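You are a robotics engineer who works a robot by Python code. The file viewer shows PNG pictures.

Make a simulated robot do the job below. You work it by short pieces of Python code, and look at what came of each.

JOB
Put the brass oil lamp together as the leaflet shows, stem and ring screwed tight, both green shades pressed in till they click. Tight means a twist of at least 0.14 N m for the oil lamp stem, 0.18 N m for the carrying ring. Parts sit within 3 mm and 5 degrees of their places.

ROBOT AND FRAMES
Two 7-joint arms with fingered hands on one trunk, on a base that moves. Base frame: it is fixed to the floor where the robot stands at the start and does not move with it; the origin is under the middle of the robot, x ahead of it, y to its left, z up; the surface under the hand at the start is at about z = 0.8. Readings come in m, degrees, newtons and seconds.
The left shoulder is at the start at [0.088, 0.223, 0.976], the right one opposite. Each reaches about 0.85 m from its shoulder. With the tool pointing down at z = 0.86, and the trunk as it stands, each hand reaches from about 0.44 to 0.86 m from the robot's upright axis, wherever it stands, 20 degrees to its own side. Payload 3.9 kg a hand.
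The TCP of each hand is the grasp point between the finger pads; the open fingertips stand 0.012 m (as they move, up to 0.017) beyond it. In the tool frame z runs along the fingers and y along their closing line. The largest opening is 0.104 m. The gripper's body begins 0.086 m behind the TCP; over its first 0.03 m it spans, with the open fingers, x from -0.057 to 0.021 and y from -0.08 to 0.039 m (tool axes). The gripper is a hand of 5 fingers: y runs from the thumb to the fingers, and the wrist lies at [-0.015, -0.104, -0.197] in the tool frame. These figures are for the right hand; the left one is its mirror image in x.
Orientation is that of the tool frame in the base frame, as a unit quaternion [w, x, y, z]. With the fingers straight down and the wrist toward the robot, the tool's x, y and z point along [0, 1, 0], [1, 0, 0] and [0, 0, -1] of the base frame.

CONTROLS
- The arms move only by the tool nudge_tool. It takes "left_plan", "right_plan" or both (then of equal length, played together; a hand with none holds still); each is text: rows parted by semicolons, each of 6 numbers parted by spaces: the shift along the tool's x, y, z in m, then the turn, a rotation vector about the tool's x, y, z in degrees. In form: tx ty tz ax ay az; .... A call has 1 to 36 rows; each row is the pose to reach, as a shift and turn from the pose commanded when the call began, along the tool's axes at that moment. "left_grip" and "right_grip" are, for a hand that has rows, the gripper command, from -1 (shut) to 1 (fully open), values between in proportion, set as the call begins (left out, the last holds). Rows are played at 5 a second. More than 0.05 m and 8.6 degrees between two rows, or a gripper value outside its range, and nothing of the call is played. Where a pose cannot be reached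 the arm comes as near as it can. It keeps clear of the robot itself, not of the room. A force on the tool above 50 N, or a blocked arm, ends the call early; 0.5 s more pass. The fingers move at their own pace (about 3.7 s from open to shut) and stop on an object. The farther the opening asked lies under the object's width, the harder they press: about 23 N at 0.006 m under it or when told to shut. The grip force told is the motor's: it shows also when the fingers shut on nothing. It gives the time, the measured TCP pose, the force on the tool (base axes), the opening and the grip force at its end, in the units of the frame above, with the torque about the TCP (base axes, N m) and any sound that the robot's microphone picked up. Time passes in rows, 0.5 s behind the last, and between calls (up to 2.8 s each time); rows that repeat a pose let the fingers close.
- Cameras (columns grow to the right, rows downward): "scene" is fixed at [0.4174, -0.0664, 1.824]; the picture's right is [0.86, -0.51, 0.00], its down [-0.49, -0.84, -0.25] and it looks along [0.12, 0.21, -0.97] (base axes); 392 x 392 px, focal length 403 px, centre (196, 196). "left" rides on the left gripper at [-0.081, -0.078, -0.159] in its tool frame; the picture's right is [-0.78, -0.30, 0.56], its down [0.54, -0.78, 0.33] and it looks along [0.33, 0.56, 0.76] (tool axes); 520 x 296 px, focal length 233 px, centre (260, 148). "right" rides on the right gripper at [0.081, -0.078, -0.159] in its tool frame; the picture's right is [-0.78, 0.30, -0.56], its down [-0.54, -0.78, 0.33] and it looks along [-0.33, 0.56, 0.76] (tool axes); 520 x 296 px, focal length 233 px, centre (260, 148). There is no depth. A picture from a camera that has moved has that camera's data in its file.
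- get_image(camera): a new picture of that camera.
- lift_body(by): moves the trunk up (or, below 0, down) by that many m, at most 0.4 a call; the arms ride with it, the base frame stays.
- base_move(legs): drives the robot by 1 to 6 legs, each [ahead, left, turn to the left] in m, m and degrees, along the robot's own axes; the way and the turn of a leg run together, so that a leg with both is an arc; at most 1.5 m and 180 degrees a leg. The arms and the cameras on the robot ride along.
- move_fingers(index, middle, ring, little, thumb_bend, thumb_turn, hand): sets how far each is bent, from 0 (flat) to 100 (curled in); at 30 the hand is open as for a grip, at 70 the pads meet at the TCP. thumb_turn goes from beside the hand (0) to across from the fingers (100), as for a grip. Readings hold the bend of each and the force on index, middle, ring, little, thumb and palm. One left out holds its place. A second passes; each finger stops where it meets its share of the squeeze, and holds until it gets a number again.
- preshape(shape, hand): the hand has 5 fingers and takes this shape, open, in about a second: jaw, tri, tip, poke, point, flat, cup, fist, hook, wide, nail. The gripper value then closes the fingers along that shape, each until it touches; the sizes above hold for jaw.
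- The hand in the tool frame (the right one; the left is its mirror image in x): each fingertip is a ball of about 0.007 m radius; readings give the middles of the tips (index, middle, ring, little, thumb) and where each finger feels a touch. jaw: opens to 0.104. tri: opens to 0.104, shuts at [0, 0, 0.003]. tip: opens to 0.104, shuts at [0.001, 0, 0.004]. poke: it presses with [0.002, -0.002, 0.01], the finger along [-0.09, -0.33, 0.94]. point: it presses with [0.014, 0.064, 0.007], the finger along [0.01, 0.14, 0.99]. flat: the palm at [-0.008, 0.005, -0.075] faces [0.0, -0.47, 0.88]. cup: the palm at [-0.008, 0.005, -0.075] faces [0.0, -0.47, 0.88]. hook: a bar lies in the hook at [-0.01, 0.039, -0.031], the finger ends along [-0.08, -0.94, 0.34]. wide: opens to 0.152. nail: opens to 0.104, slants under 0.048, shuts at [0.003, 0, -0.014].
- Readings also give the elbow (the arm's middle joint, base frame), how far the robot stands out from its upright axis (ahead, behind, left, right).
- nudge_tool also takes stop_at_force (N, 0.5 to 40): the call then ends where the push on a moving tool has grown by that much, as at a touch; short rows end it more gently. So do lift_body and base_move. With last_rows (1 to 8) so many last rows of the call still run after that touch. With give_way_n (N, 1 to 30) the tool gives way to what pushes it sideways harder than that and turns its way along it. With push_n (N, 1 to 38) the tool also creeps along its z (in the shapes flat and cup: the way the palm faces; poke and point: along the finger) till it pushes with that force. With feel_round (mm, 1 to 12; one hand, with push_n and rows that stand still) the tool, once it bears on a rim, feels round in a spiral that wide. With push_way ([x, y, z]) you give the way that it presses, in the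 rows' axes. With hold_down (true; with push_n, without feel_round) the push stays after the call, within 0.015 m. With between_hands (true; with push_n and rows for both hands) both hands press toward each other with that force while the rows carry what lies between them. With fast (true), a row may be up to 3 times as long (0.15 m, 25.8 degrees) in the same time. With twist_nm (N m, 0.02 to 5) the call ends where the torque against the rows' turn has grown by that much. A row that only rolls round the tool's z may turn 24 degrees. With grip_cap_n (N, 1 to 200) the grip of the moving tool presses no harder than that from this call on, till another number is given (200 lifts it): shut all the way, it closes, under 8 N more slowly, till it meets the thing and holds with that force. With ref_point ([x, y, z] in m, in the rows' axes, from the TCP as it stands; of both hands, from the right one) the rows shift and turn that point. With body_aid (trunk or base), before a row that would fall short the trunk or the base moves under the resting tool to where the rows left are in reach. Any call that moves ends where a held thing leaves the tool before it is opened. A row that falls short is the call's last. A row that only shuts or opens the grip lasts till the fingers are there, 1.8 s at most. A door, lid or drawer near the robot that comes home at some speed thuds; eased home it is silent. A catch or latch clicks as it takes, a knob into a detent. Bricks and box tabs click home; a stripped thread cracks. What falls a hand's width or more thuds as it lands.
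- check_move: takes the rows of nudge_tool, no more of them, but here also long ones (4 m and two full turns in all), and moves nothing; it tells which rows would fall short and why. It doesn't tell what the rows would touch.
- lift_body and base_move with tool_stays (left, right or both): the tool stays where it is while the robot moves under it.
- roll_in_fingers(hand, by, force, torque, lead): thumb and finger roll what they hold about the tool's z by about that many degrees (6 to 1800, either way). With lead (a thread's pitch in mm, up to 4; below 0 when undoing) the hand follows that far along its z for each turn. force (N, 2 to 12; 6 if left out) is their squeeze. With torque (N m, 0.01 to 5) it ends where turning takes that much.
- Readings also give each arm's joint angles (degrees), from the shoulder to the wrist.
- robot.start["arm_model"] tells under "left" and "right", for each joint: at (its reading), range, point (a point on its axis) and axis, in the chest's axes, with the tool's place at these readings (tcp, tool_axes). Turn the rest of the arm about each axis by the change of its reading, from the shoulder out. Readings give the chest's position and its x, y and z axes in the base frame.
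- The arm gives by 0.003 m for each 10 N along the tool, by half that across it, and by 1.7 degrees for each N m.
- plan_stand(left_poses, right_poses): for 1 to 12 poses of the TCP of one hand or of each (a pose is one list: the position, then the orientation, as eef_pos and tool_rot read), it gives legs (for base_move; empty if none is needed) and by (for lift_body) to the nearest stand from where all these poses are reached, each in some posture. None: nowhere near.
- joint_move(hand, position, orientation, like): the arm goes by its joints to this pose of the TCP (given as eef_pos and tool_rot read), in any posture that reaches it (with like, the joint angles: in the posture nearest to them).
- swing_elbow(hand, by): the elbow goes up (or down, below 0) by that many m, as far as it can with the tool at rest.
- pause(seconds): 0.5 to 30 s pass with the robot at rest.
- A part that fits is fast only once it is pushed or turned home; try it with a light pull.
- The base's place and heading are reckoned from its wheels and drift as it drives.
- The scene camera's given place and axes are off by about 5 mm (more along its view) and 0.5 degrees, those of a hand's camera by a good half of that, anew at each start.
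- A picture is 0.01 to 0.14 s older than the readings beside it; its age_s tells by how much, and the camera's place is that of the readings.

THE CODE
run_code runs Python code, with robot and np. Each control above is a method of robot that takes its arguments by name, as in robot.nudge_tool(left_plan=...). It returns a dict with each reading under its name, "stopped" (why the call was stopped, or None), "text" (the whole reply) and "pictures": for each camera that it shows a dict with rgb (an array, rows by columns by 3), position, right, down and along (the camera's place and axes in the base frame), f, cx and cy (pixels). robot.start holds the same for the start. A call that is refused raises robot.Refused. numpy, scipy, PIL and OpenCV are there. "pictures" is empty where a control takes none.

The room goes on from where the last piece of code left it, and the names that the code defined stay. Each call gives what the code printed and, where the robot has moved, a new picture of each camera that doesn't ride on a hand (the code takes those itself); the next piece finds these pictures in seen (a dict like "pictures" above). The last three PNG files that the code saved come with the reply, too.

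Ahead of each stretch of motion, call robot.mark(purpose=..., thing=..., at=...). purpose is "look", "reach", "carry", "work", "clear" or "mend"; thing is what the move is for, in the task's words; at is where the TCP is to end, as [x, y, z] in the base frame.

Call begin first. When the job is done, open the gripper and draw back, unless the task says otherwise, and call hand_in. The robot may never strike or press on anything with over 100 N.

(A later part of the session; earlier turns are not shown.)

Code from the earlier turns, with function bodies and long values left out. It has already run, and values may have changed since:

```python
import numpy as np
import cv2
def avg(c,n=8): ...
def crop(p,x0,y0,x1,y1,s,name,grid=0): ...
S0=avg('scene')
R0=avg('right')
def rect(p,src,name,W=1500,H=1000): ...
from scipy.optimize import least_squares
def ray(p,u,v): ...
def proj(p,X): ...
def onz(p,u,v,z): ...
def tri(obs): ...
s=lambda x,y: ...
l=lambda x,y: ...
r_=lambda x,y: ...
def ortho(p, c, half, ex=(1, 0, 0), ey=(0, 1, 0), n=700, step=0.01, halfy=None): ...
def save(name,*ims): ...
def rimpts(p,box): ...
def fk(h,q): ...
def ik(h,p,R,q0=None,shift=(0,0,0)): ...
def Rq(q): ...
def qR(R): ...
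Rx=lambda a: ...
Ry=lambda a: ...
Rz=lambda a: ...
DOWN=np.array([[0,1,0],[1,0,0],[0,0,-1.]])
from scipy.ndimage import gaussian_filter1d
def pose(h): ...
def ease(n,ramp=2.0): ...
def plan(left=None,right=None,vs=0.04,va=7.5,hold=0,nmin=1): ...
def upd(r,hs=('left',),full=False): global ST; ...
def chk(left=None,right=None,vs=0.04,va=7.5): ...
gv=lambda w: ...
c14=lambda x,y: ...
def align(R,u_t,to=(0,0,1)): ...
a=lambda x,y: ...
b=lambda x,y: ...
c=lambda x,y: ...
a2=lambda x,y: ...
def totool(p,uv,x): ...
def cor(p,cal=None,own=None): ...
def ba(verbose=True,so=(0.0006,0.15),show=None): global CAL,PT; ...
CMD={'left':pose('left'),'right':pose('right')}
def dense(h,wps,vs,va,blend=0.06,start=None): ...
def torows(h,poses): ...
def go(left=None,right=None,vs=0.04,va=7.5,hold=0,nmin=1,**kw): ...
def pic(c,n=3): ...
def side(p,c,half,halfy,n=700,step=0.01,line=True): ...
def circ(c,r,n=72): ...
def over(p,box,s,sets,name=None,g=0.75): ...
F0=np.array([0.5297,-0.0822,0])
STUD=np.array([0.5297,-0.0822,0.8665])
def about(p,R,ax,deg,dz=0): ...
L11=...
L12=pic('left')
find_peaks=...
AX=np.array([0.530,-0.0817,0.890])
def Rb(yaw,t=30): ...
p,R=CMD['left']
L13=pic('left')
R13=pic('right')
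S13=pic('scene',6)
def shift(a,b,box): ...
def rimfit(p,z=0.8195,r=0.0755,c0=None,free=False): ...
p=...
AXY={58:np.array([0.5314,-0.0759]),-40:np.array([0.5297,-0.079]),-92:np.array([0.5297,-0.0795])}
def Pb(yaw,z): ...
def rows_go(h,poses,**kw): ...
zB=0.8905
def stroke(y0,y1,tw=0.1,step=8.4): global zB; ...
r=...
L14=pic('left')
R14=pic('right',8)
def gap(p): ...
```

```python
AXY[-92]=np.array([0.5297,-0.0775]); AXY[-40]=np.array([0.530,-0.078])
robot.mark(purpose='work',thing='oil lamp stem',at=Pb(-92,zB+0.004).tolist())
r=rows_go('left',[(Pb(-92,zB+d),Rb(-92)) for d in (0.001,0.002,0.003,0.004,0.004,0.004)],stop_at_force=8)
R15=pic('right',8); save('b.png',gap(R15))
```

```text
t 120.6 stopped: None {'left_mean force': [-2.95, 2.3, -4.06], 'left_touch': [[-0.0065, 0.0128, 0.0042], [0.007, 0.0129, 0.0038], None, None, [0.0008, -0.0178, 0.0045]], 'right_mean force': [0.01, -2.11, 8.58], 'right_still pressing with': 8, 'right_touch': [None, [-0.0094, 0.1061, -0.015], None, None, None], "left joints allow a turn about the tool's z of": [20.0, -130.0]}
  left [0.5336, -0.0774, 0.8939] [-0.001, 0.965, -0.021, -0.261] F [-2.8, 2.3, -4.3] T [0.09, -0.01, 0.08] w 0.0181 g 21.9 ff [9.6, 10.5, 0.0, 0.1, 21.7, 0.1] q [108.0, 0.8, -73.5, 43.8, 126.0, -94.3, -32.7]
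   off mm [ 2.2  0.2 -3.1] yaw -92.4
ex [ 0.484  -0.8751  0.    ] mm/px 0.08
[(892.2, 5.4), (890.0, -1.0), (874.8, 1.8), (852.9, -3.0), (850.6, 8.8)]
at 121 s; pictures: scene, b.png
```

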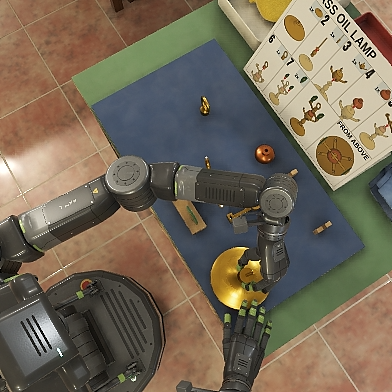

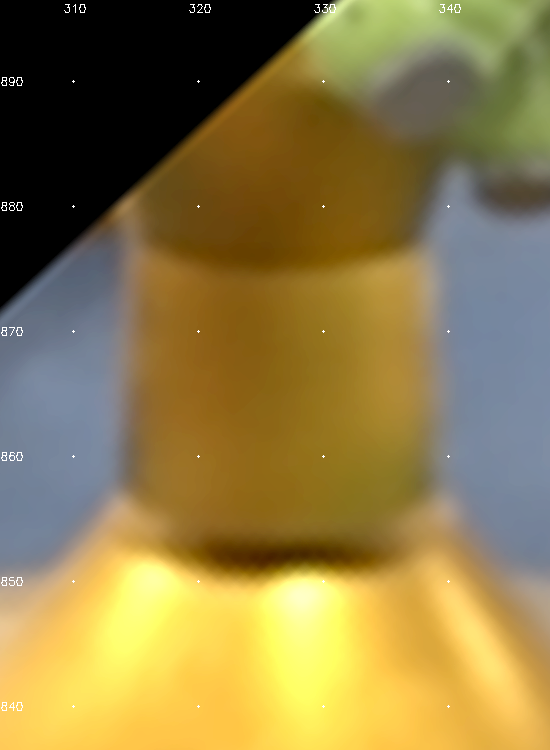

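```python
def back(y0,y1=58):
    n=int(np.ceil((y1-y0)/18))+1; ys=y0+(y1-y0)*ease(n,1.5)
    return rows_go('left',[(Pb(y0,zB),Rb(y0))]*3+[(Pb(y,zB),Rb(y)) for y in ys],left_grip=gv(0.042),fast=True)
def grip(y=58): return rows_go('left',[(Pb(y,zB),Rb(y))]*4,left_grip=-1)
robot.mark(purpose='work',thing='oil lamp stem',at=Pb(58,zB).tolist())
zB=0.8905
r=back(-92)
if not r['stopped']:
    r=grip(); zB-=0.0015
    if min(r['left_finger forces'][:2])>1.0 and np.linalg.norm(r['left_contact_force'])<6: r=stroke(58,-92,tw=0.12)
L14=pic('left');R14=pic('right',8); print(rimfit(L14),L14['pose'][0])
crop(L14,180,80,400,296,4,'a.png',20);save('b.png',gap(R14))
```

```text
t 123.8 stopped: None {'right_still pressing with': 8, 'right_touch': [None, [-0.0099, 0.1069, -0.015], None, None, None], "left joints allow a turn about the tool's z of": [340.0, -20.0]}
  left [0.532, -0.0745, 0.892] [0.25, 0.266, 0.928, -0.074] F [0.9, 0.8, 0.5] T [-0.02, -0.02, -0.03] w 0.0432 g 0.0 ff [0.0, 0.1, 0.0, 0.1, 0.0, 0.0] q [130.2, -0.9, -98.2, 97.9, 73.1, -102.1, 162.9]
   off mm [ 2.1  0.5 -1.5] yaw 57.9
t 126.3 stopped: None {'left_mean force': [0.61, 0.11, 0.09], 'left_touch': [[-0.0067, 0.0124, 0.0038], [0.0073, 0.0127, 0.0026], None, None, [0.0, -0.018, 0.0045]], 'right_mean force': [-0.06, -2.04, 8.1], 'right_still pressing with': 8, 'right_touch': [None, [-0.0091, 0.1066, -0.0147], None, None, None], "left joints allow a turn about the tool's z of": [340.0, -20.0]}
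  left [0.5324, -0.0745, 0.895] [0.25, 0.266, 0.928, -0.075] F [0.8, 0.4, 1.0] T [-0.05, 0.02, 0.0] w 0.0225 g 15.8 ff [8.6, 7.3, 0.0, 0.0, 15.1, 0.1] q [130.2, -0.9, -98.1, 97.8, 73.1, -102.0, 162.7]
   off mm [2.5 0.5 1.5] yaw 57.9
t 130.5 stopped: None {'left_touch': [[-0.0079, 0.0122, 0.0037], [0.0066, 0.0126, 0.0035], None, None, [0.0001, -0.0179, 0.0038]], 'right_still pressing with': 8, 'right_touch': [None, [-0.0101, 0.1076, -0.0142], None, None, None], "left joints allow a turn about the tool's z of": [20.0, -130.0]}
  left [0.5335, -0.0782, 0.8936] [0.0, 0.965, -0.016, -0.26] F [-0.4, 1.1, 2.6] T [0.12, -0.05, 0.06] w 0.0206 g 23.2 ff [10.6, 11.6, 0.0, 0.0, 23.6, 0.0] q [108.6, 1.5, -75.4, 44.7, 127.7, -93.0, -32.6]
   off mm [ 2.1 -0.6  2.1] yaw -91.8
(array([ 0.5307, -0.0771,  0.076 ]), 56, np.float64(0.00022020946884198148)) [ 0.532  -0.0776  0.8932]
ex [ 0.4843 -0.8749  0.    ] mm/px 0.08
[(892.0, 5.5), (889.5, -1.0), (874.4, 1.5), (852.8, -2.9), (850.8, 8.7)]
at 130 s; pictures: scene, a.png, b.png
```

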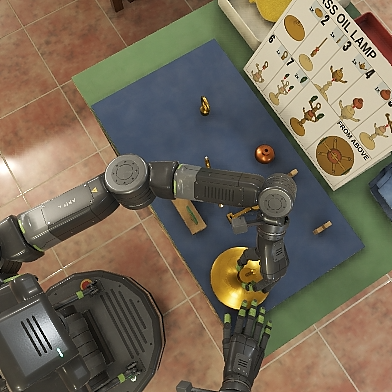

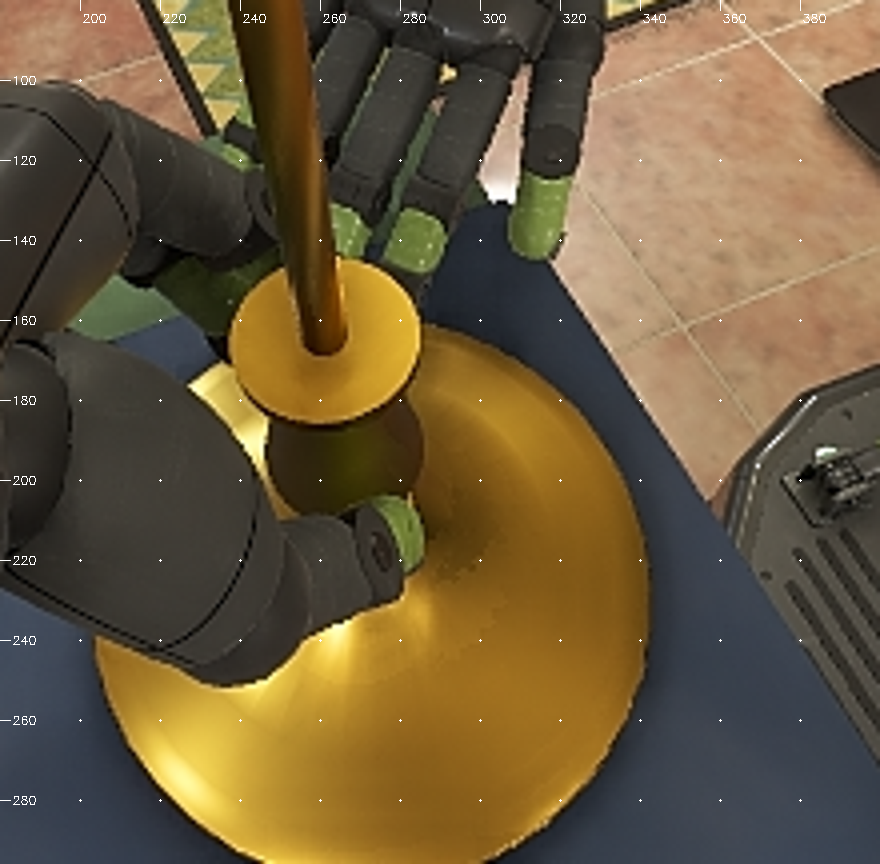

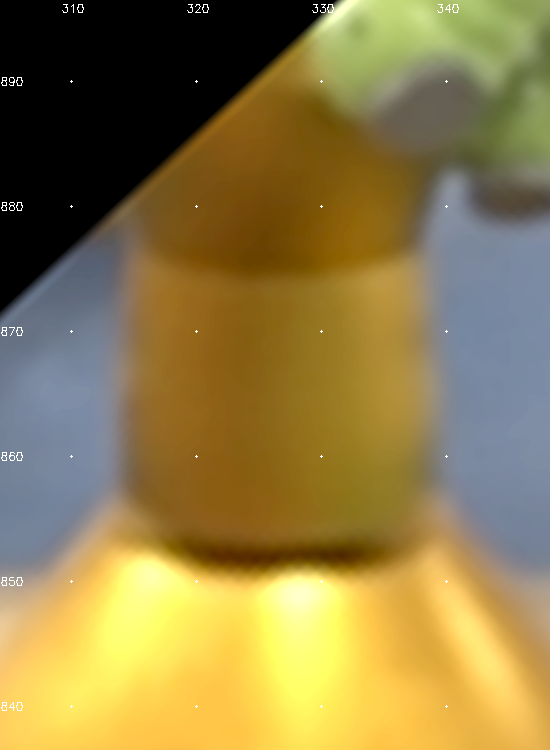

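```python
def yawof(h='left'): R=pose(h)[1]; return float(np.degrees(np.arctan2(R[1,1],R[0,1])))
ims=[]
for i,st in enumerate((8.4,6.5)):
    zB=0.889
    r=back(-92)
    if r['stopped']: break
    r=grip(); zB-=0.001
    if not(min(r['left_finger forces'][:2])>1.0 and np.linalg.norm(r['left_contact_force'])<6): break
    r=stroke(58,-92,tw=0.12,step=st)
    R14=pic('right',8); ims.append(gap(R14))
    if r['stopped']: break
save('b.png',*ims)
```

```text
t 134.6 stopped: None {'right_still pressing with': 8, 'right_touch': [None, [-0.0096, 0.1071, -0.0153], None, None, None], "left joints allow a turn about the tool's z of": [350.0, -20.0]}
  left [0.5306, -0.0748, 0.8918] [0.25, 0.266, 0.928, -0.074] F [-0.4, 0.4, 0.4] T [0.04, 0.0, 0.01] w 0.0425 g 0.2 ff [0.0, 0.0, 0.0, 0.1, 0.1, 0.1] q [131.5, -1.3, -99.6, 97.8, 74.3, -100.5, 163.2]
   off mm [ 0.7  0.2 -0.2] yaw 57.9
t 136.3 stopped: None {'left_mean force': [-0.09, -0.41, 0.13], 'left_touch': [[-0.0078, 0.0145, 0.0037], [0.0072, 0.0149, 0.003], None, None, [0.0003, -0.0157, 0.0044]], 'right_mean force': [-0.13, -1.9, 8.36], 'right_still pressing with': 8, 'right_touch': [None, [-0.0103, 0.1067, -0.015], None, None, None], "left joints allow a turn about the tool's z of": [350.0, -20.0]}
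  left [0.5324, -0.0762, 0.8916] [0.249, 0.266, 0.928, -0.074] F [-0.5, -1.9, -0.2] T [-0.07, 0.05, 0.01] w 0.0203 g 22.8 ff [11.4, 11.0, 0.1, 0.1, 23.1, 0.0] q [131.4, -1.4, -99.5, 97.7, 74.4, -100.5, 163.2]
   off mm [ 2.5 -1.2 -0.4] yaw 57.9
t 140.5 stopped: None {'left_touch': [[-0.008, 0.014, 0.0047], [0.0069, 0.0139, 0.003], None, None, [-0.0009, -0.0176, 0.0046]], 'right_still pressing with': 8, 'right_touch': [None, [-0.0098, 0.1074, -0.0151], None, None, None], "left joints allow a turn about the tool's z of": [20.0, -130.0]}
  left [0.5338, -0.0771, 0.8927] [-0.004, 0.966, -0.019, -0.258] F [0.4, 1.0, 1.4] T [0.07, 0.0, 0.05] w 0.0198 g 23.3 ff [11.6, 11.5, 0.1, 0.0, 23.6, 0.1] q [108.4, 1.3, -75.2, 44.4, 127.0, -93.4, -33.0]
   off mm [2.4 0.5 2.2] yaw -92.2
ex [ 0.4854 -0.8743  0.    ] mm/px 0.08
[(892.0, 5.8), (889.0, -1.2), (874.0, 1.5), (852.8, -2.1), (850.9, 8.6)]
t 143.7 stopped: None {'right_still pressing with': 8, 'right_touch': [None, [-0.01, 0.1074, -0.0143], None, None, None], "left joints allow a turn about the tool's z of": [350.0, -20.0]}
  left [0.5314, -0.0769, 0.8925] [0.249, 0.266, 0.928, -0.074] F [-0.5, 0.1, -0.1] T [0.02, -0.01, -0.01] w 0.0428 g 0.0 ff [0.0, 0.1, 0.0, 0.0, 0.0, 0.0] q [132.2, -1.5, -100.3, 97.7, 75.0, -99.7, 163.6]
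   off mm [ 1.5 -1.9  0.5] yaw 57.9
t 146.1 stopped: None {'left_mean force': [0.35, -0.05, 0.23], 'left_touch': [[-0.0065, 0.0124, 0.0042], [0.0073, 0.0146, 0.0038], None, None, [-0.0004, -0.016, 0.0035]], 'right_mean force': [0.18, -1.77, 8.14], 'right_still pressing with': 8, 'right_touch': [None, [-0.0094, 0.1065, -0.0154], None, None, None], "left joints allow a turn about the tool's z of": [350.0, -20.0]}
  left [0.5311, -0.0774, 0.8922] [0.25, 0.265, 0.929, -0.074] F [1.0, -0.4, -0.4] T [-0.1, 0.05, 0.01] w 0.0224 g 23.1 ff [8.8, 10.7, 0.0, 0.1, 20.2, 0.0] q [132.1, -1.5, -100.2, 97.7, 75.0, -99.8, 163.7]
   off mm [ 1.2 -2.4  0.2] yaw 58.1
t 151.4 stopped: None {'left_touch': [[-0.0068, 0.0131, 0.0028], [0.0079, 0.014, 0.0038], None, None, [0.0012, -0.0175, 0.0026]], 'right_still pressing with': 8, 'right_touch': [None, [-0.011, 0.1068, -0.0153], None, None, None], "left joints allow a turn about the tool's z of": [20.0, -120.0]}
  left [0.5337, -0.0773, 0.892] [-0.004, 0.966, -0.019, -0.258] F [-3.6, 3.2, 4.0] T [0.11, 0.04, 0.0] w 0.0214 g 23.2 ff [9.7, 11.4, 0.0, 0.0, 24.3, 0.0] q [109.0, 1.3, -76.0, 44.4, 127.9, -93.2, -32.9]
   off mm [2.3 0.3 1.5] yaw -92.2
ex [ 0.4833 -0.8755  0.    ] mm/px 0.08
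[(890.5, 5.9), (887.3, -1.1), (872.4, 1.4), (851.3, -1.8), (849.7, 8.7)]
at 151 s; pictures: scene, b.png
```

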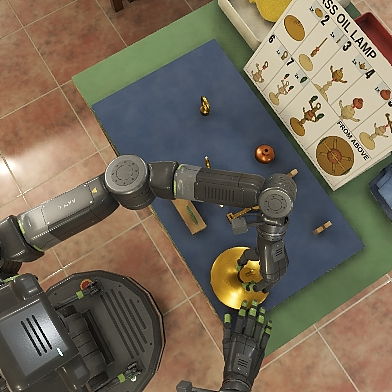

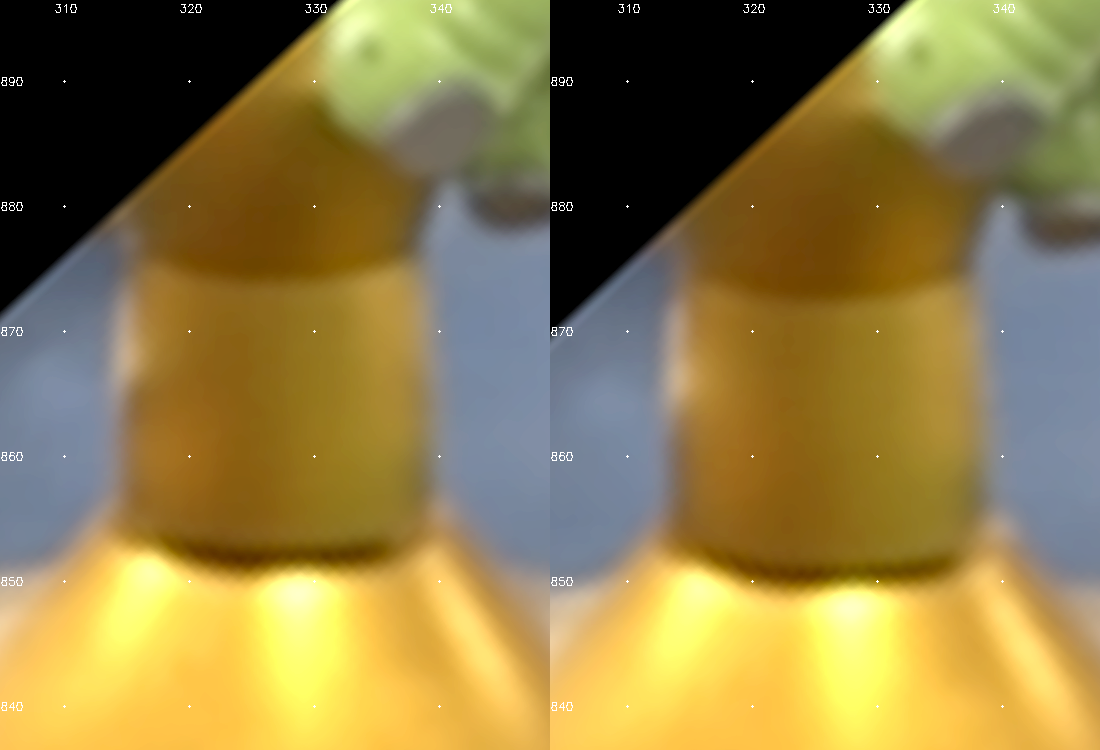

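```python
ims=[]
for i,st in enumerate((6,6)):
    zB=0.888
    r=back(-92)
    if r['stopped']: break
    r=grip(); zB-=0.0005
    if not(min(r['left_finger forces'][:2])>1.0 and np.linalg.norm(r['left_contact_force'])<6): break
    r=stroke(58,-92,tw=0.12,step=st)
    R14=pic('right',8); ims.append(gap(R14))
    if r['stopped']: break
save('b.png',*ims); print(r['right_torque'],r['right_contact_force'])
```

```text
t 155.9 stopped: None {'right_still pressing with': 8, 'right_touch': [None, [-0.01, 0.107, -0.015], None, None, None], "left joints allow a turn about the tool's z of": [350.0, -20.0]}
  left [0.5316, -0.075, 0.891] [0.251, 0.263, 0.929, -0.075] F [-0.6, 0.7, -0.9] T [-0.02, 0.0, -0.02] w 0.0421 g 0.0 ff [0.0, 0.1, 0.0, 0.1, 0.0, 0.0] q [133.0, -1.5, -100.3, 97.8, 75.6, -99.7, 163.9]
   off mm [ 1.7 -0.  -0. ] yaw 58.3
t 158.3 stopped: None {'left_mean force': [0.11, 0.27, 0.16], 'left_touch': [[-0.0072, 0.0141, 0.0038], [0.0069, 0.0152, 0.0037], None, None, [0.0002, -0.0157, 0.0041]], 'right_mean force': [-0.01, -2.09, 8.2], 'right_still pressing with': 8, 'right_touch': [None, [-0.0104, 0.1071, -0.0149], None, None, None], "left joints allow a turn about the tool's z of": [350.0, -20.0]}
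  left [0.5329, -0.0758, 0.8916] [0.25, 0.265, 0.928, -0.074] F [0.2, -1.5, -0.2] T [-0.02, -0.01, -0.03] w 0.0228 g 15.9 ff [6.4, 8.1, 0.0, 0.0, 15.1, 0.1] q [132.9, -1.5, -100.3, 97.8, 75.6, -99.7, 163.7]
   off mm [ 3.  -0.8  0.6] yaw 58.1
t 163.7 stopped: None {'left_touch': [[-0.0067, 0.0141, 0.0034], [0.0066, 0.0135, 0.0037], None, None, [-0.0003, -0.017, 0.0046]], 'right_still pressing with': 8, 'right_touch': [None, [-0.0099, 0.1076, -0.0145], None, None, None], "left joints allow a turn about the tool's z of": [20.0, -130.0]}
  left [0.5339, -0.0769, 0.8919] [-0.002, 0.966, -0.017, -0.258] F [-2.3, 5.7, 2.4] T [0.14, 0.0, 0.03] w 0.0209 g 23.3 ff [9.9, 12.0, 0.0, 0.0, 25.4, 0.0] q [108.9, 1.5, -75.5, 44.7, 127.7, -93.1, -32.7]
   off mm [2.5 0.7 1.9] yaw -91.9
ex [ 0.4836 -0.8753  0.    ] mm/px 0.08
[(890.7, 6.0), (886.7, -1.1), (871.7, 1.7), (851.3, -0.9), (849.3, 8.1)]
t 166.9 stopped: None {'right_still pressing with': 8, 'right_touch': [None, [-0.0091, 0.1076, -0.0158], None, None, None], "left joints allow a turn about the tool's z of": [350.0, -20.0]}
  left [0.5321, -0.0743, 0.8917] [0.251, 0.263, 0.929, -0.075] F [0.3, 0.2, -0.4] T [-0.02, 0.01, 0.01] w 0.0425 g 0.1 ff [0.0, 0.1, 0.1, 0.1, 0.0, 0.1] q [132.5, -1.4, -100.2, 98.0, 75.2, -99.8, 163.8]
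   off mm [2.2 0.7 0.7] yaw 58.3
t 169.0 stopped: None {'left_mean force': [0.16, 0.55, 0.44], 'left_touch': [[-0.0083, 0.0151, 0.0036], [0.0084, 0.0142, 0.0029], None, None, [0.0004, -0.0158, 0.0037]], 'right_mean force': [0.0, -2.21, 8.0], 'right_still pressing with': 8, 'right_touch': [None, [-0.0105, 0.1061, -0.0149], None, None, None], "left joints allow a turn about the tool's z of": [350.0, -20.0]}
  left [0.5318, -0.0748, 0.8918] [0.249, 0.266, 0.928, -0.076] F [0.7, 0.5, 0.7] T [0.01, 0.04, 0.01] w 0.0217 g 23.8 ff [10.9, 9.7, 0.0, 0.0, 20.8, 0.1] q [132.5, -1.4, -100.1, 98.0, 75.2, -99.8, 163.6]
   off mm [1.9 0.2 0.8] yaw 57.9
t 174.6 stopped: None {'left_touch': [[-0.0068, 0.0143, 0.0037], [0.0083, 0.0142, 0.003], None, None, [-0.0001, -0.0169, 0.0032]], 'right_still pressing with': 8, 'right_touch': [None, [-0.0086, 0.1074, -0.016], None, None, None], "left joints allow a turn about the tool's z of": [20.0, -130.0]}
  left [0.5336, -0.0759, 0.8904] [0.0, 0.966, -0.017, -0.257] F [-1.2, 3.4, 0.5] T [0.13, 0.01, 0.03] w 0.0208 g 22.6 ff [10.0, 10.1, 0.0, 0.0, 23.4, 0.0] q [109.0, 1.7, -76.2, 44.9, 128.3, -92.6, -32.8]
   off mm [2.2 1.7 0.4] yaw -91.9
ex [ 0.4837 -0.8753  0.    ] mm/px 0.08
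[(890.0, 5.6), (886.1, -1.1), (871.3, 1.7), (849.5, 7.0)]
[0.52, -0.74, -0.23] [0.2, -2.2, 7.2]
at 175 s; pictures: scene, b.png
```

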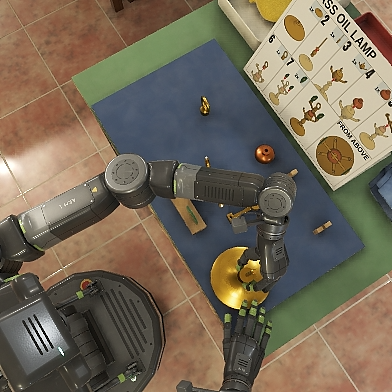

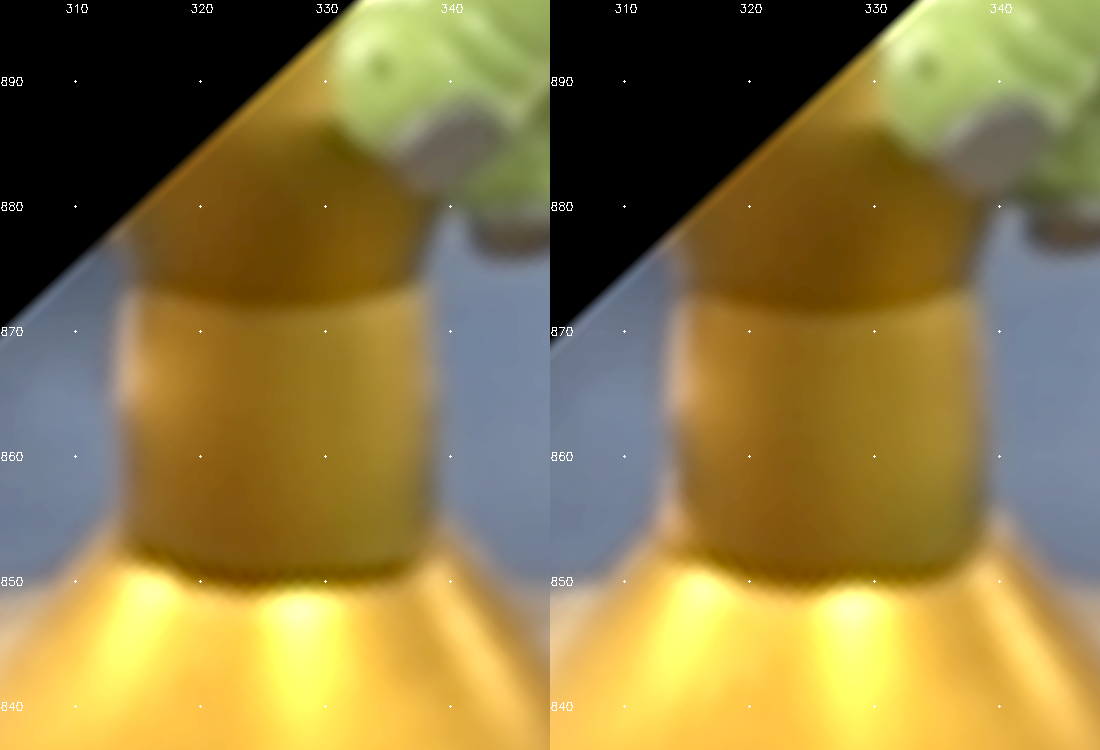

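```python
ims=[]; AXY[-92]=np.array([0.5292,-0.076]); AXY[-40]=np.array([0.530,-0.077])
for i,st in enumerate((6,6)):
    zB=0.887
    r=back(-92)
    if r['stopped']: break
    r=grip(); zB-=0.0005
    if not(min(r['left_finger forces'][:2])>1.0 and np.linalg.norm(r['left_contact_force'])<6): break
    r=stroke(58,-92,tw=0.13,step=st)
    R14=pic('right',8); ims.append(gap(R14))
    if r['stopped']: break
save('b.png',*ims); print(r['right_torque'],r['right_contact_force'])
```

```text
t 177.8 stopped: None {'right_still pressing with': 8, 'right_touch': [[0.0118, 0.0973, -0.0182], [-0.0098, 0.1078, -0.0164], None, None, None], "left joints allow a turn about the tool's z of": [350.0, -20.0]}
  left [0.5327, -0.076, 0.8906] [0.249, 0.267, 0.928, -0.075] F [-0.3, -0.2, 0.1] T [0.02, -0.01, 0.0] w 0.0422 g 0.1 ff [0.1, 0.0, 0.1, 0.0, 0.0, 0.0] q [132.4, -1.3, -100.4, 98.0, 75.1, -99.4, 163.6]
   off mm [ 2.8 -1.   0.6] yaw 57.8
t 180.0 stopped: None {'left_mean force': [-0.34, -0.39, 0.18], 'left_touch': [[-0.007, 0.014, 0.004], [0.0086, 0.0142, 0.0029], None, None, [0.0004, -0.0161, 0.0032]], 'right_mean force': [-0.78, -2.88, 8.48], 'right_still pressing with': 8, 'right_touch': [[0.013, 0.0973, -0.0181], [-0.0095, 0.1074, -0.0155], None, None, None], "left joints allow a turn about the tool's z of": [350.0, -20.0]}
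  left [0.5315, -0.0761, 0.8909] [0.248, 0.267, 0.928, -0.077] F [-0.6, -1.4, -0.4] T [-0.06, 0.02, 0.01] w 0.0227 g 22.8 ff [9.2, 9.8, 0.0, 0.1, 22.0, 0.0] q [132.3, -1.3, -100.3, 98.0, 75.1, -99.3, 163.5]
   off mm [ 1.6 -1.1  0.9] yaw 57.7
t 185.6 stopped: stopped in row 25 (left hand): the torque grew by the amount asked; the commanded pose is now the measured one {'left_touch': [[-0.0071, 0.0133, 0.0032], [0.0079, 0.0153, 0.0027], None, None, [-0.0002, -0.0162, 0.004]], 'right_still pressing with': 8, 'right_touch': [None, [-0.0103, 0.1068, -0.0141], None, None, None], "left joints allow a turn about the tool's z of": [30.0, -130.0], 'stopped in row 25 (left hand)': 'the torque grew by the amount asked; the commanded pose is now the measured one'}
  left [0.5328, -0.0761, 0.8896] [0.01, 0.965, 0.041, -0.26] F [2.1, -0.2, 0.2] T [0.12, 0.0, 0.01] w 0.0218 g 23.0 ff [9.6, 13.5, 0.0, 0.0, 22.1, 0.0] q [108.1, 6.4, -76.3, 53.3, 126.9, -86.2, -25.0]
   off mm [ 1.9 -0.   0.6] yaw -85.2
ex [ 0.4846 -0.8748  0.    ] mm/px 0.08
[(890.9, 6.1), (885.7, -1.3), (870.8, 1.8), (849.5, 6.7)]
[0.52, -0.68, -0.19] [0.6, -2.2, 7.9]
at 186 s; pictures: scene, b.png
```

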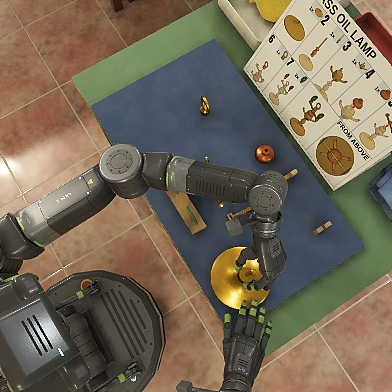

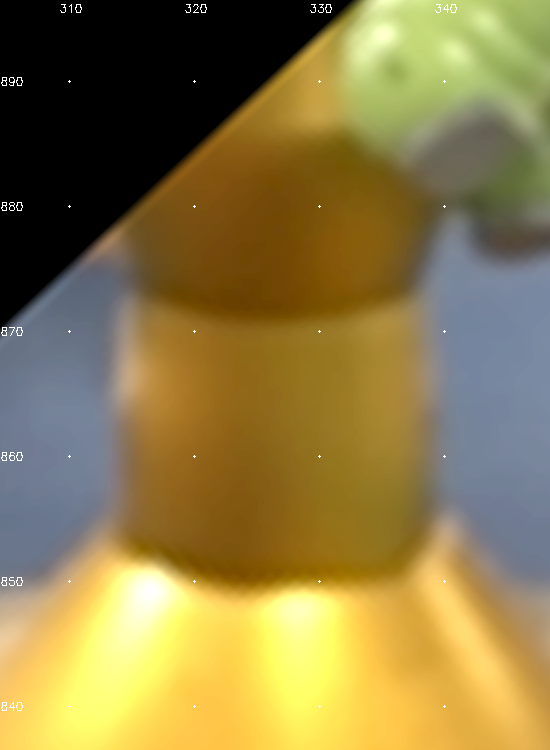

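```python
p,R=CMD['left']; ax=p+R@[0,-0.001,0.0035]
robot.mark(purpose='work',thing='oil lamp stem',at=p.tolist())
r=rows_go('left',[about(p,R,ax,-d) for d in np.arange(1.5,17,1.5)],twist_nm=0.22); print(r['right_torque'],r['right_contact_force'],r['left_fingertips'])
```

```text
t 189.1 stopped: stopped in row 10 (left hand): the torque grew by the amount asked; the commanded pose is now the measured one {'left_touch': [[-0.0051, 0.0139, 0.003], [0.0073, 0.0142, 0.0029], None, None, [-0.0009, -0.0167, 0.0043]], 'right_still pressing with': 8, 'right_touch': [None, [-0.0097, 0.1067, -0.0151], None, None, None], "left joints allow a turn about the tool's z of": [10.0, -120.0], 'stopped in row 10 (left hand)': 'the torque grew by the amount asked; the commanded pose is now the measured one'}
  left [0.5341, -0.0759, 0.8908] [-0.022, 0.964, -0.067, -0.258] F [1.1, -1.0, -0.5] T [0.07, -0.01, 0.19] w 0.0218 g 23.0 ff [12.5, 16.5, 0.0, 0.0, 23.0, 0.0] q [110.8, -3.2, -79.9, 36.0, 131.4, -98.6, -40.8]
   off mm [1.6 0.7 1.2] yaw -98.1
[0.52, -0.64, -0.17] [-0.1, -2.4, 8.4] [[-0.0091, 0.0166, 0.0045], [0.008, 0.0179, 0.0023], [0.0264, -0.0052, -0.0653], [0.0369, -0.0059, -0.0711], [-0.0015, -0.0215, 0.0027]]
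at 189 s; pictures: scene
```

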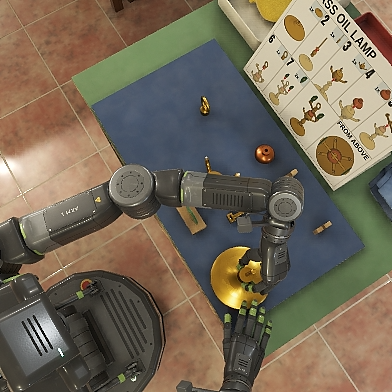

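```python
FONT=PT['font'].copy()
print([round(float(np.degrees(np.arctan2(*(PT[k]-FONT)[1::-1]))),1) for k in ('wickF','wickL','wickN','wickR')])
A0=np.array([0.531,-0.078])
q=[125,8,-70,70,95,-85,10]
for yaw in (-59,-70,-80):
    hd=np.radians(yaw+90); e=np.array([np.cos(hd),np.sin(hd)])
    print(yaw,'font',ik('left',np.r_[A0,1.11],Rb(yaw,20),q)[:2],'near',ik('left',np.r_[A0-0.071*e,1.12],Rz(yaw+90)@DOWN,[140,0,-80,70,80,-100,90])[:2],'far',ik('left',np.r_[A0+0.071*e,1.12],Rz(yaw+90)@DOWN,[140,0,-80,70,80,-100,90])[:2])
print('fontpick',ik('left',FONT,Rb(-59,20),q),'\nbar',ik('left',PT['bar'],Rb(-92,0),q),'\ncap',ik('left',PT['cap'],Rb(-20,10),q))
save('a.png',side(L13,FONT-[0,0,0.02],0.08,0.05,n=800),side(R0,FONT-[0,0,0.02],0.08,0.05,n=800))
crop(L13,100,0,300,120,7,'b.png',20); crop(L11,150,200,300,296,8,'c.png',20)
```

```text
[-13.8, 77.1, 165.9, -104.0]
-59 font (array([127.,   5., -59.,  53., 108., -91.,   8.]), 0.0) near (array([ 154.,  -15.,  -87.,   53.,   96., -115.,   92.]), 0.0) far (array([ 144.,  -12.,  -86.,   36.,   78., -110.,   71.]), 0.0)
-70 font (array([128.,   0., -57.,  42., 111., -97.,  -6.]), 0.0) near (array([ 149.,   -9.,  -77.,   63.,   88., -115.,   88.]), 0.0) far (array([ 144.,  -11.,  -84.,   38.,   79., -104.,   64.]), 0.0)
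-80 font (array([ 130.,   -7.,  -55.,   26.,  112., -104.,  -21.]), 0.0) near (array([ 148.,   -3.,  -75.,   71.,   89., -111.,   82.]), 0.0) far (array([ 143.,  -10.,  -82.,   40.,   80., -100.,   57.]), 0.0)
fontpick (array([ 98.,  39., -63.,  73., 109., -83., -18.]), 0.0, array([0.3517, 0.413 , 0.9478]), array([0.6092, 0.2849, 1.0433])) 
bar (array([102.,  15., -65.,  47., 103., -87., -60.]), 0.0, array([0.409 , 0.2851, 0.9621]), array([0.6754, 0.1593, 1.0328])) 
cap (array([106.,  25., -75.,  50.,  86., -64.,   6.]), 0.0, array([0.392 , 0.3427, 0.98  ]), array([0.6718, 0.2416, 1.0373]))
ex [ 0.936 -0.352  0.   ] mm/px 0.2
ex [ 0.7777 -0.6286  0.    ] mm/px 0.2
at 189 s; pictures: a.png, b.png, c.png
```

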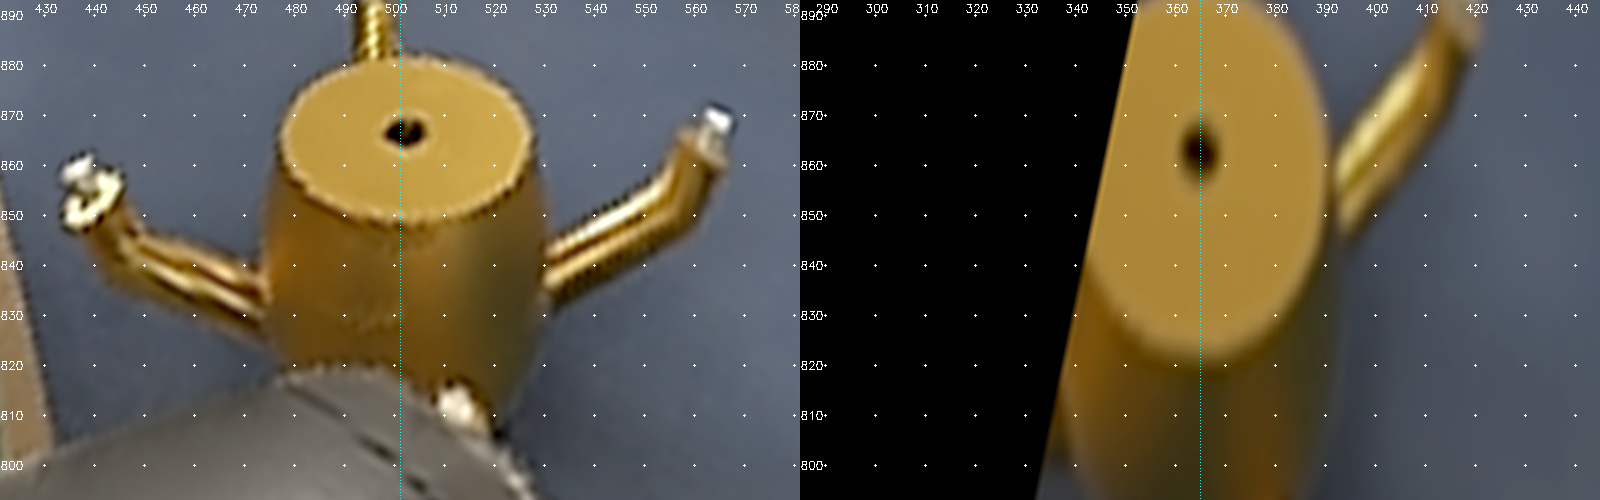

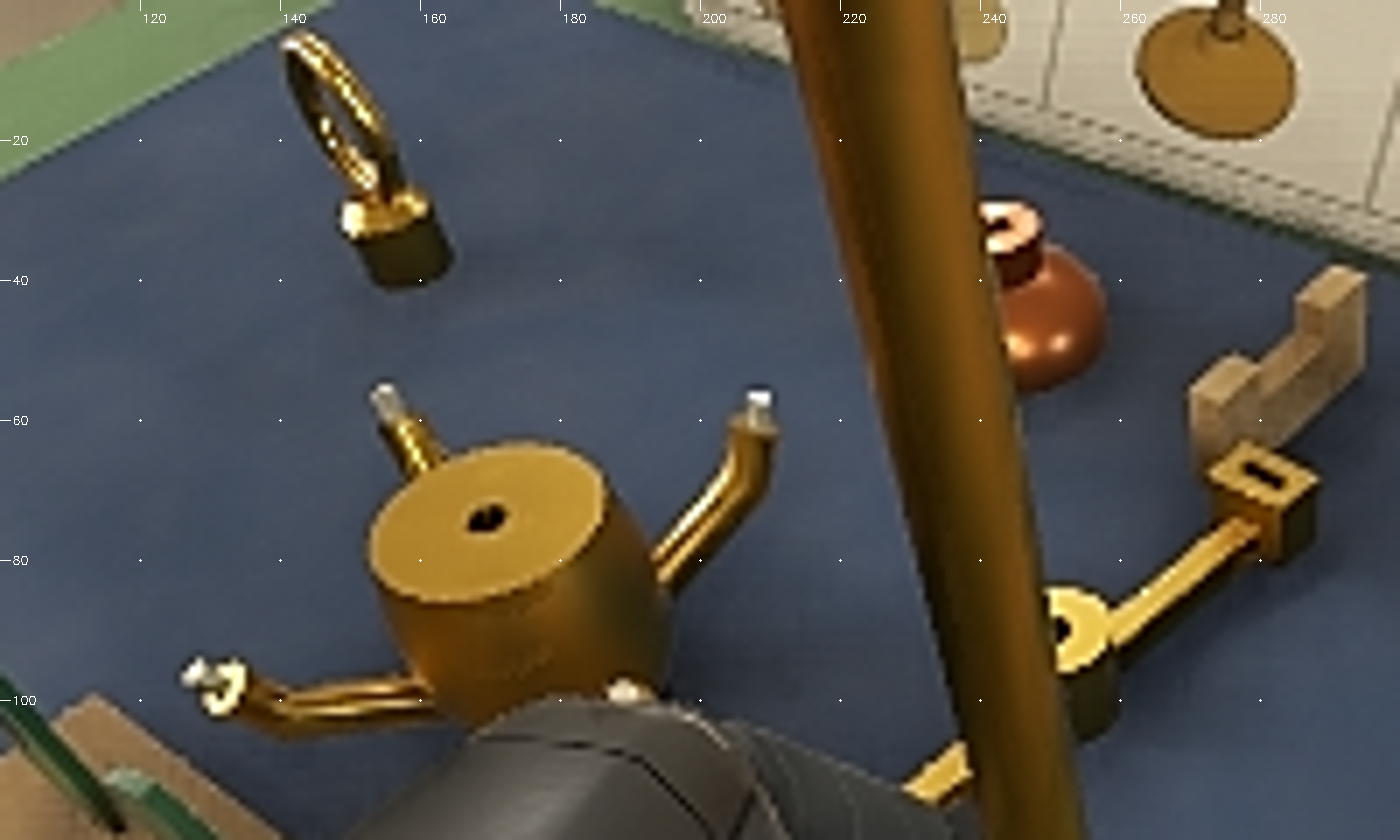

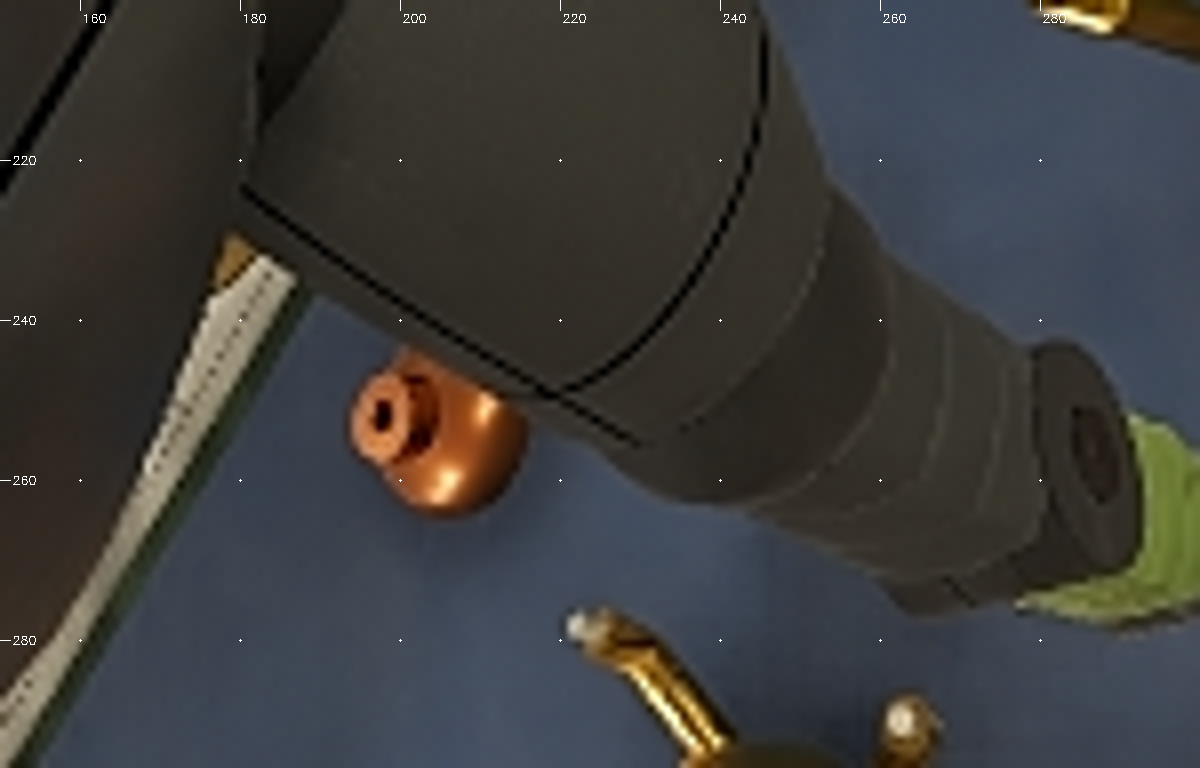

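```python
p,R=CMD['left']
Rf=Rb(-59,22); TC=np.array([0,0,0.0035])
pF=np.r_[FONT[:2],0.845]-Rf@TC
wp=[(p,Rz(3)@R,2),(p+[0.052,0.012,0.055],Rb(-72,22)),((0.595,0.10,0.945),Rf),(pF+[0,0,0.055],Rf,2)]
pl=plan(left=wp); t=robot.check_move(**pl)['text']; print(t)
if 'every row is in reach' in t:
    robot.mark(purpose='reach',thing='oil font with four spouts',at=pF.tolist())
    r=go(left=wp,left_grip=gv(0.07),hold=1)
    L15=pic('left'); S15=pic('scene',6)
    over(L15,(180,100,420,296),6,[circ(FONT,0.0245),[PT[k] for k in ('slotF','slotN','bar','wickR','wickF','wickL','wickN','font','rackFR','rackNR')]],'a.png')
    print(L15['pose'][0],rimfit(S15))
```

```text
every row is in reach
left fingertips at the last pose, as now bent (base frame): [[0.594, 0.134, 0.901], [0.609, 0.141, 0.896], [0.633, 0.183, 0.952], [0.643, 0.19, 0.953], [0.582, 0.171, 0.899]]
t 192.3 stopped: None {'right_still pressing with': 8, 'right_touch': [None, [-0.0093, 0.1067, -0.0152], None, None, None], "left joints allow a turn about the tool's z of": [50.0, -160.0]}
  left [0.5941, 0.1542, 0.9011] [0.054, 0.947, 0.259, -0.184] F [-0.2, -0.4, 1.0] T [0.01, 0.04, 0.03] w 0.0709 g 0.1 ff [0.0, 0.0, 0.0, 0.0, 0.0, 0.0] q [112.2, 40.1, -81.6, 69.5, 125.1, -78.6, -21.6]
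   off mm [-0.1  0.1 -2.1] deg [-0.4 -0.1 -0.3]
[0.5951 0.1543 0.9015] (array([ 0.5318, -0.0782,  0.0761]), 91, np.float64(0.0008144465818286753))
at 192 s; pictures: scene, a.png
```

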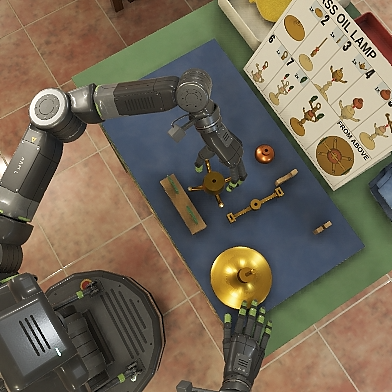

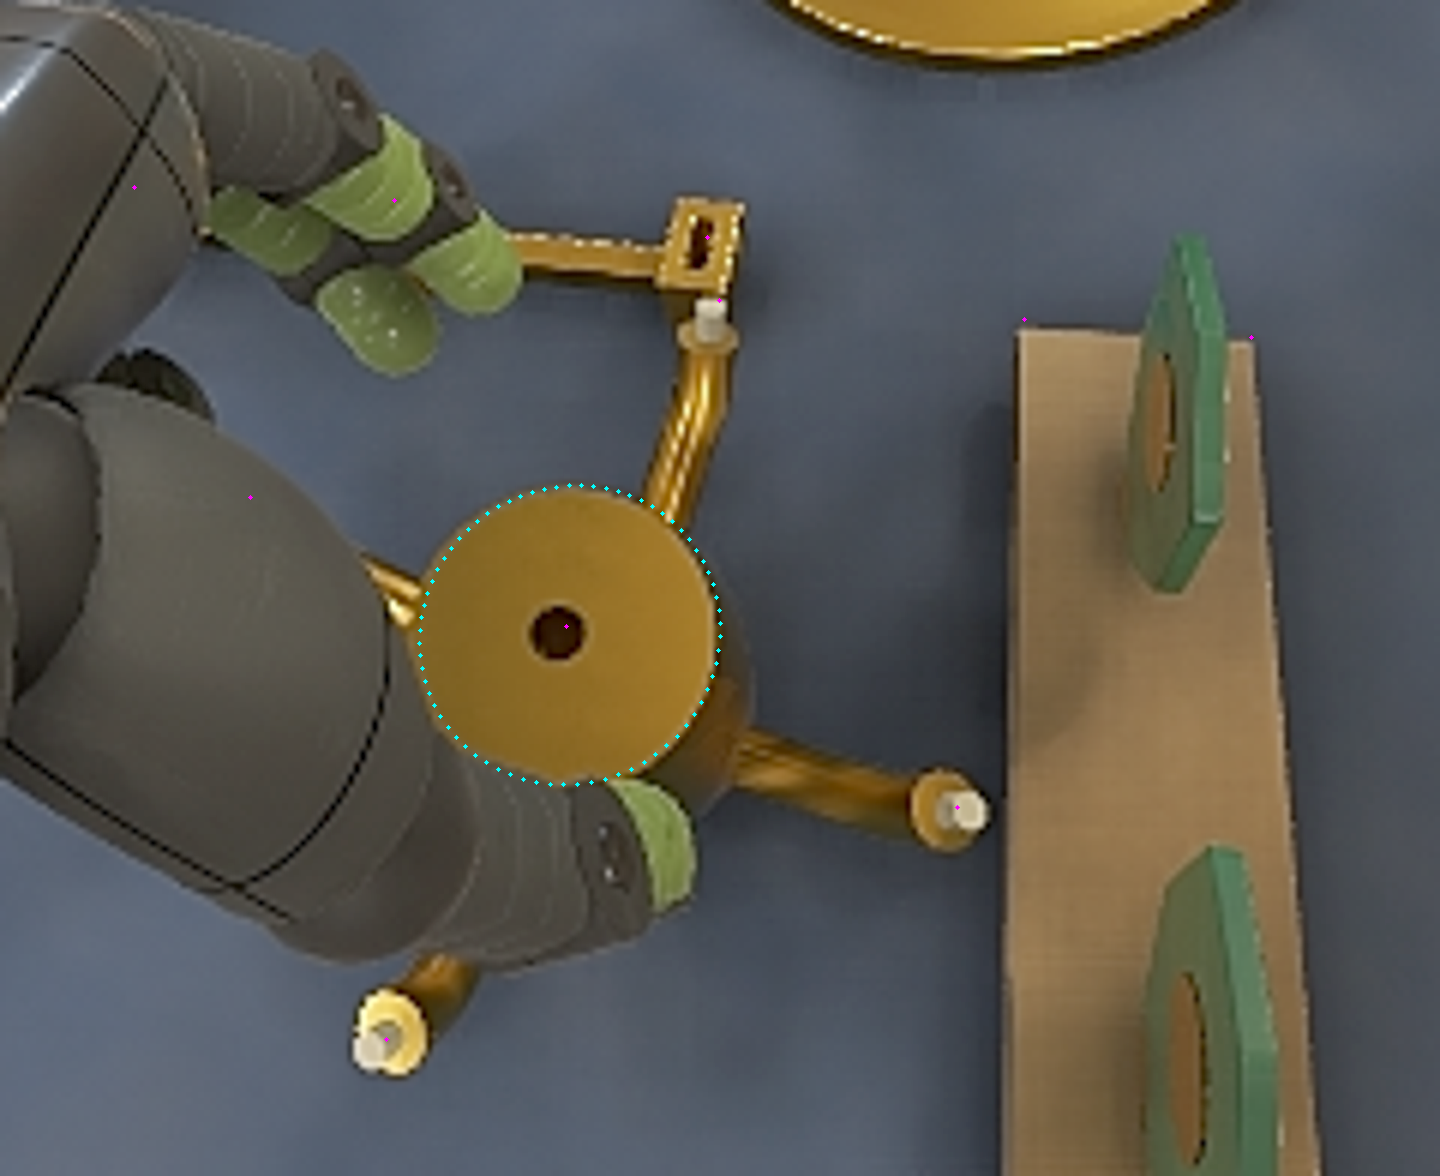

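```python
H=onz(cor(L15),272.8,205.3,0.8625); print(H)
off=L15['pose'][0]-CMD['left'][0]
pF=np.r_[H[:2]-off[:2],0.844]-Rf@TC
r=go(left=[(pF,Rf)],vs=0.02)
r=go(left=[(pF,Rf)],left_grip=-1,hold=5); print(r['left_fingertips'])
L16=pic('left')
if min(r['left_finger forces'][:2])>2:
    robot.mark(purpose='carry',thing='oil font with four spouts',at=[0.533,-0.077,1.10])
    r=go(left=[(pF+[0,0,0.010],Rf)],vs=0.005,hold=1)
L17=pic('left')
crop(L16,160,100,400,296,4,'a.png',20);crop(L17,160,100,400,296,6,'b.png',10)
```

```text
[0.5947 0.1543 0.8625]
t 194.4 stopped: None {'right_still pressing with': 8, 'right_touch': [None, [-0.0101, 0.1068, -0.0157], None, None, None], "left joints allow a turn about the tool's z of": [50.0, -160.0]}
  left [0.5954, 0.1545, 0.8458] [0.053, 0.947, 0.259, -0.184] F [0.1, -0.4, 0.8] T [0.0, -0.02, 0.02] w 0.0709 g 0.0 ff [0.0, 0.0, 0.0, 0.0, 0.0, 0.1] q [106.0, 41.1, -81.4, 71.6, 122.7, -74.2, -24.1]
   off mm [ 0.5 -0.3 -1.4] deg [-0.3 -0.1 -0.4]
t 197.1 stopped: None {'left_mean force': [-0.6, 0.01, 0.11], 'left_touch': [[-0.0075, 0.0256, 0.0032], [0.0077, 0.0246, 0.004], None, None, [0.0011, -0.0308, 0.0026]], 'right_mean force': [-0.62, -2.62, 7.66], 'right_still pressing with': 8, 'right_touch': [None, [-0.0107, 0.1068, -0.0145], None, None, None], "left joints allow a turn about the tool's z of": [50.0, -160.0]}
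  left [0.5949, 0.1546, 0.8458] [0.051, 0.947, 0.259, -0.184] F [-1.4, 0.6, 0.9] T [-0.01, -0.04, 0.01] w 0.0455 g 23.1 ff [11.0, 11.7, 0.0, 0.2, 23.0, 0.1] q [106.0, 41.2, -81.4, 71.7, 122.6, -74.1, -24.0]
   off mm [-0.  -0.2 -1.4] deg [-0.1 -0.  -0.4]
[[-0.01, 0.0288, 0.0036], [0.0094, 0.029, 0.0038], [0.0251, -0.0052, -0.0645], [0.0373, -0.0054, -0.0696], [0.0003, -0.0357, 0.003]]
t 198.8 stopped: None {'left_touch': [[-0.0076, 0.0247, 0.0028], [0.0081, 0.0261, 0.0039], None, None, [0.0011, -0.0308, 0.0026]], 'right_still pressing with': 8, 'right_touch': [None, [-0.0102, 0.1076, -0.015], None, None, None], "left joints allow a turn about the tool's z of": [50.0, -160.0]}
  left [0.5958, 0.1537, 0.8555] [0.053, 0.947, 0.258, -0.185] F [-0.1, -1.1, -3.8] T [-0.01, 0.04, 0.0] w 0.0454 g 23.3 ff [11.1, 12.1, 0.0, 0.0, 22.4, 0.0] q [106.9, 41.0, -80.9, 71.4, 122.7, -75.1, -23.4]
   off mm [ 0.9 -1.1 -1.7] deg [-0.3  0.  -0.5]
at 199 s; pictures: scene, a.png, b.png
```

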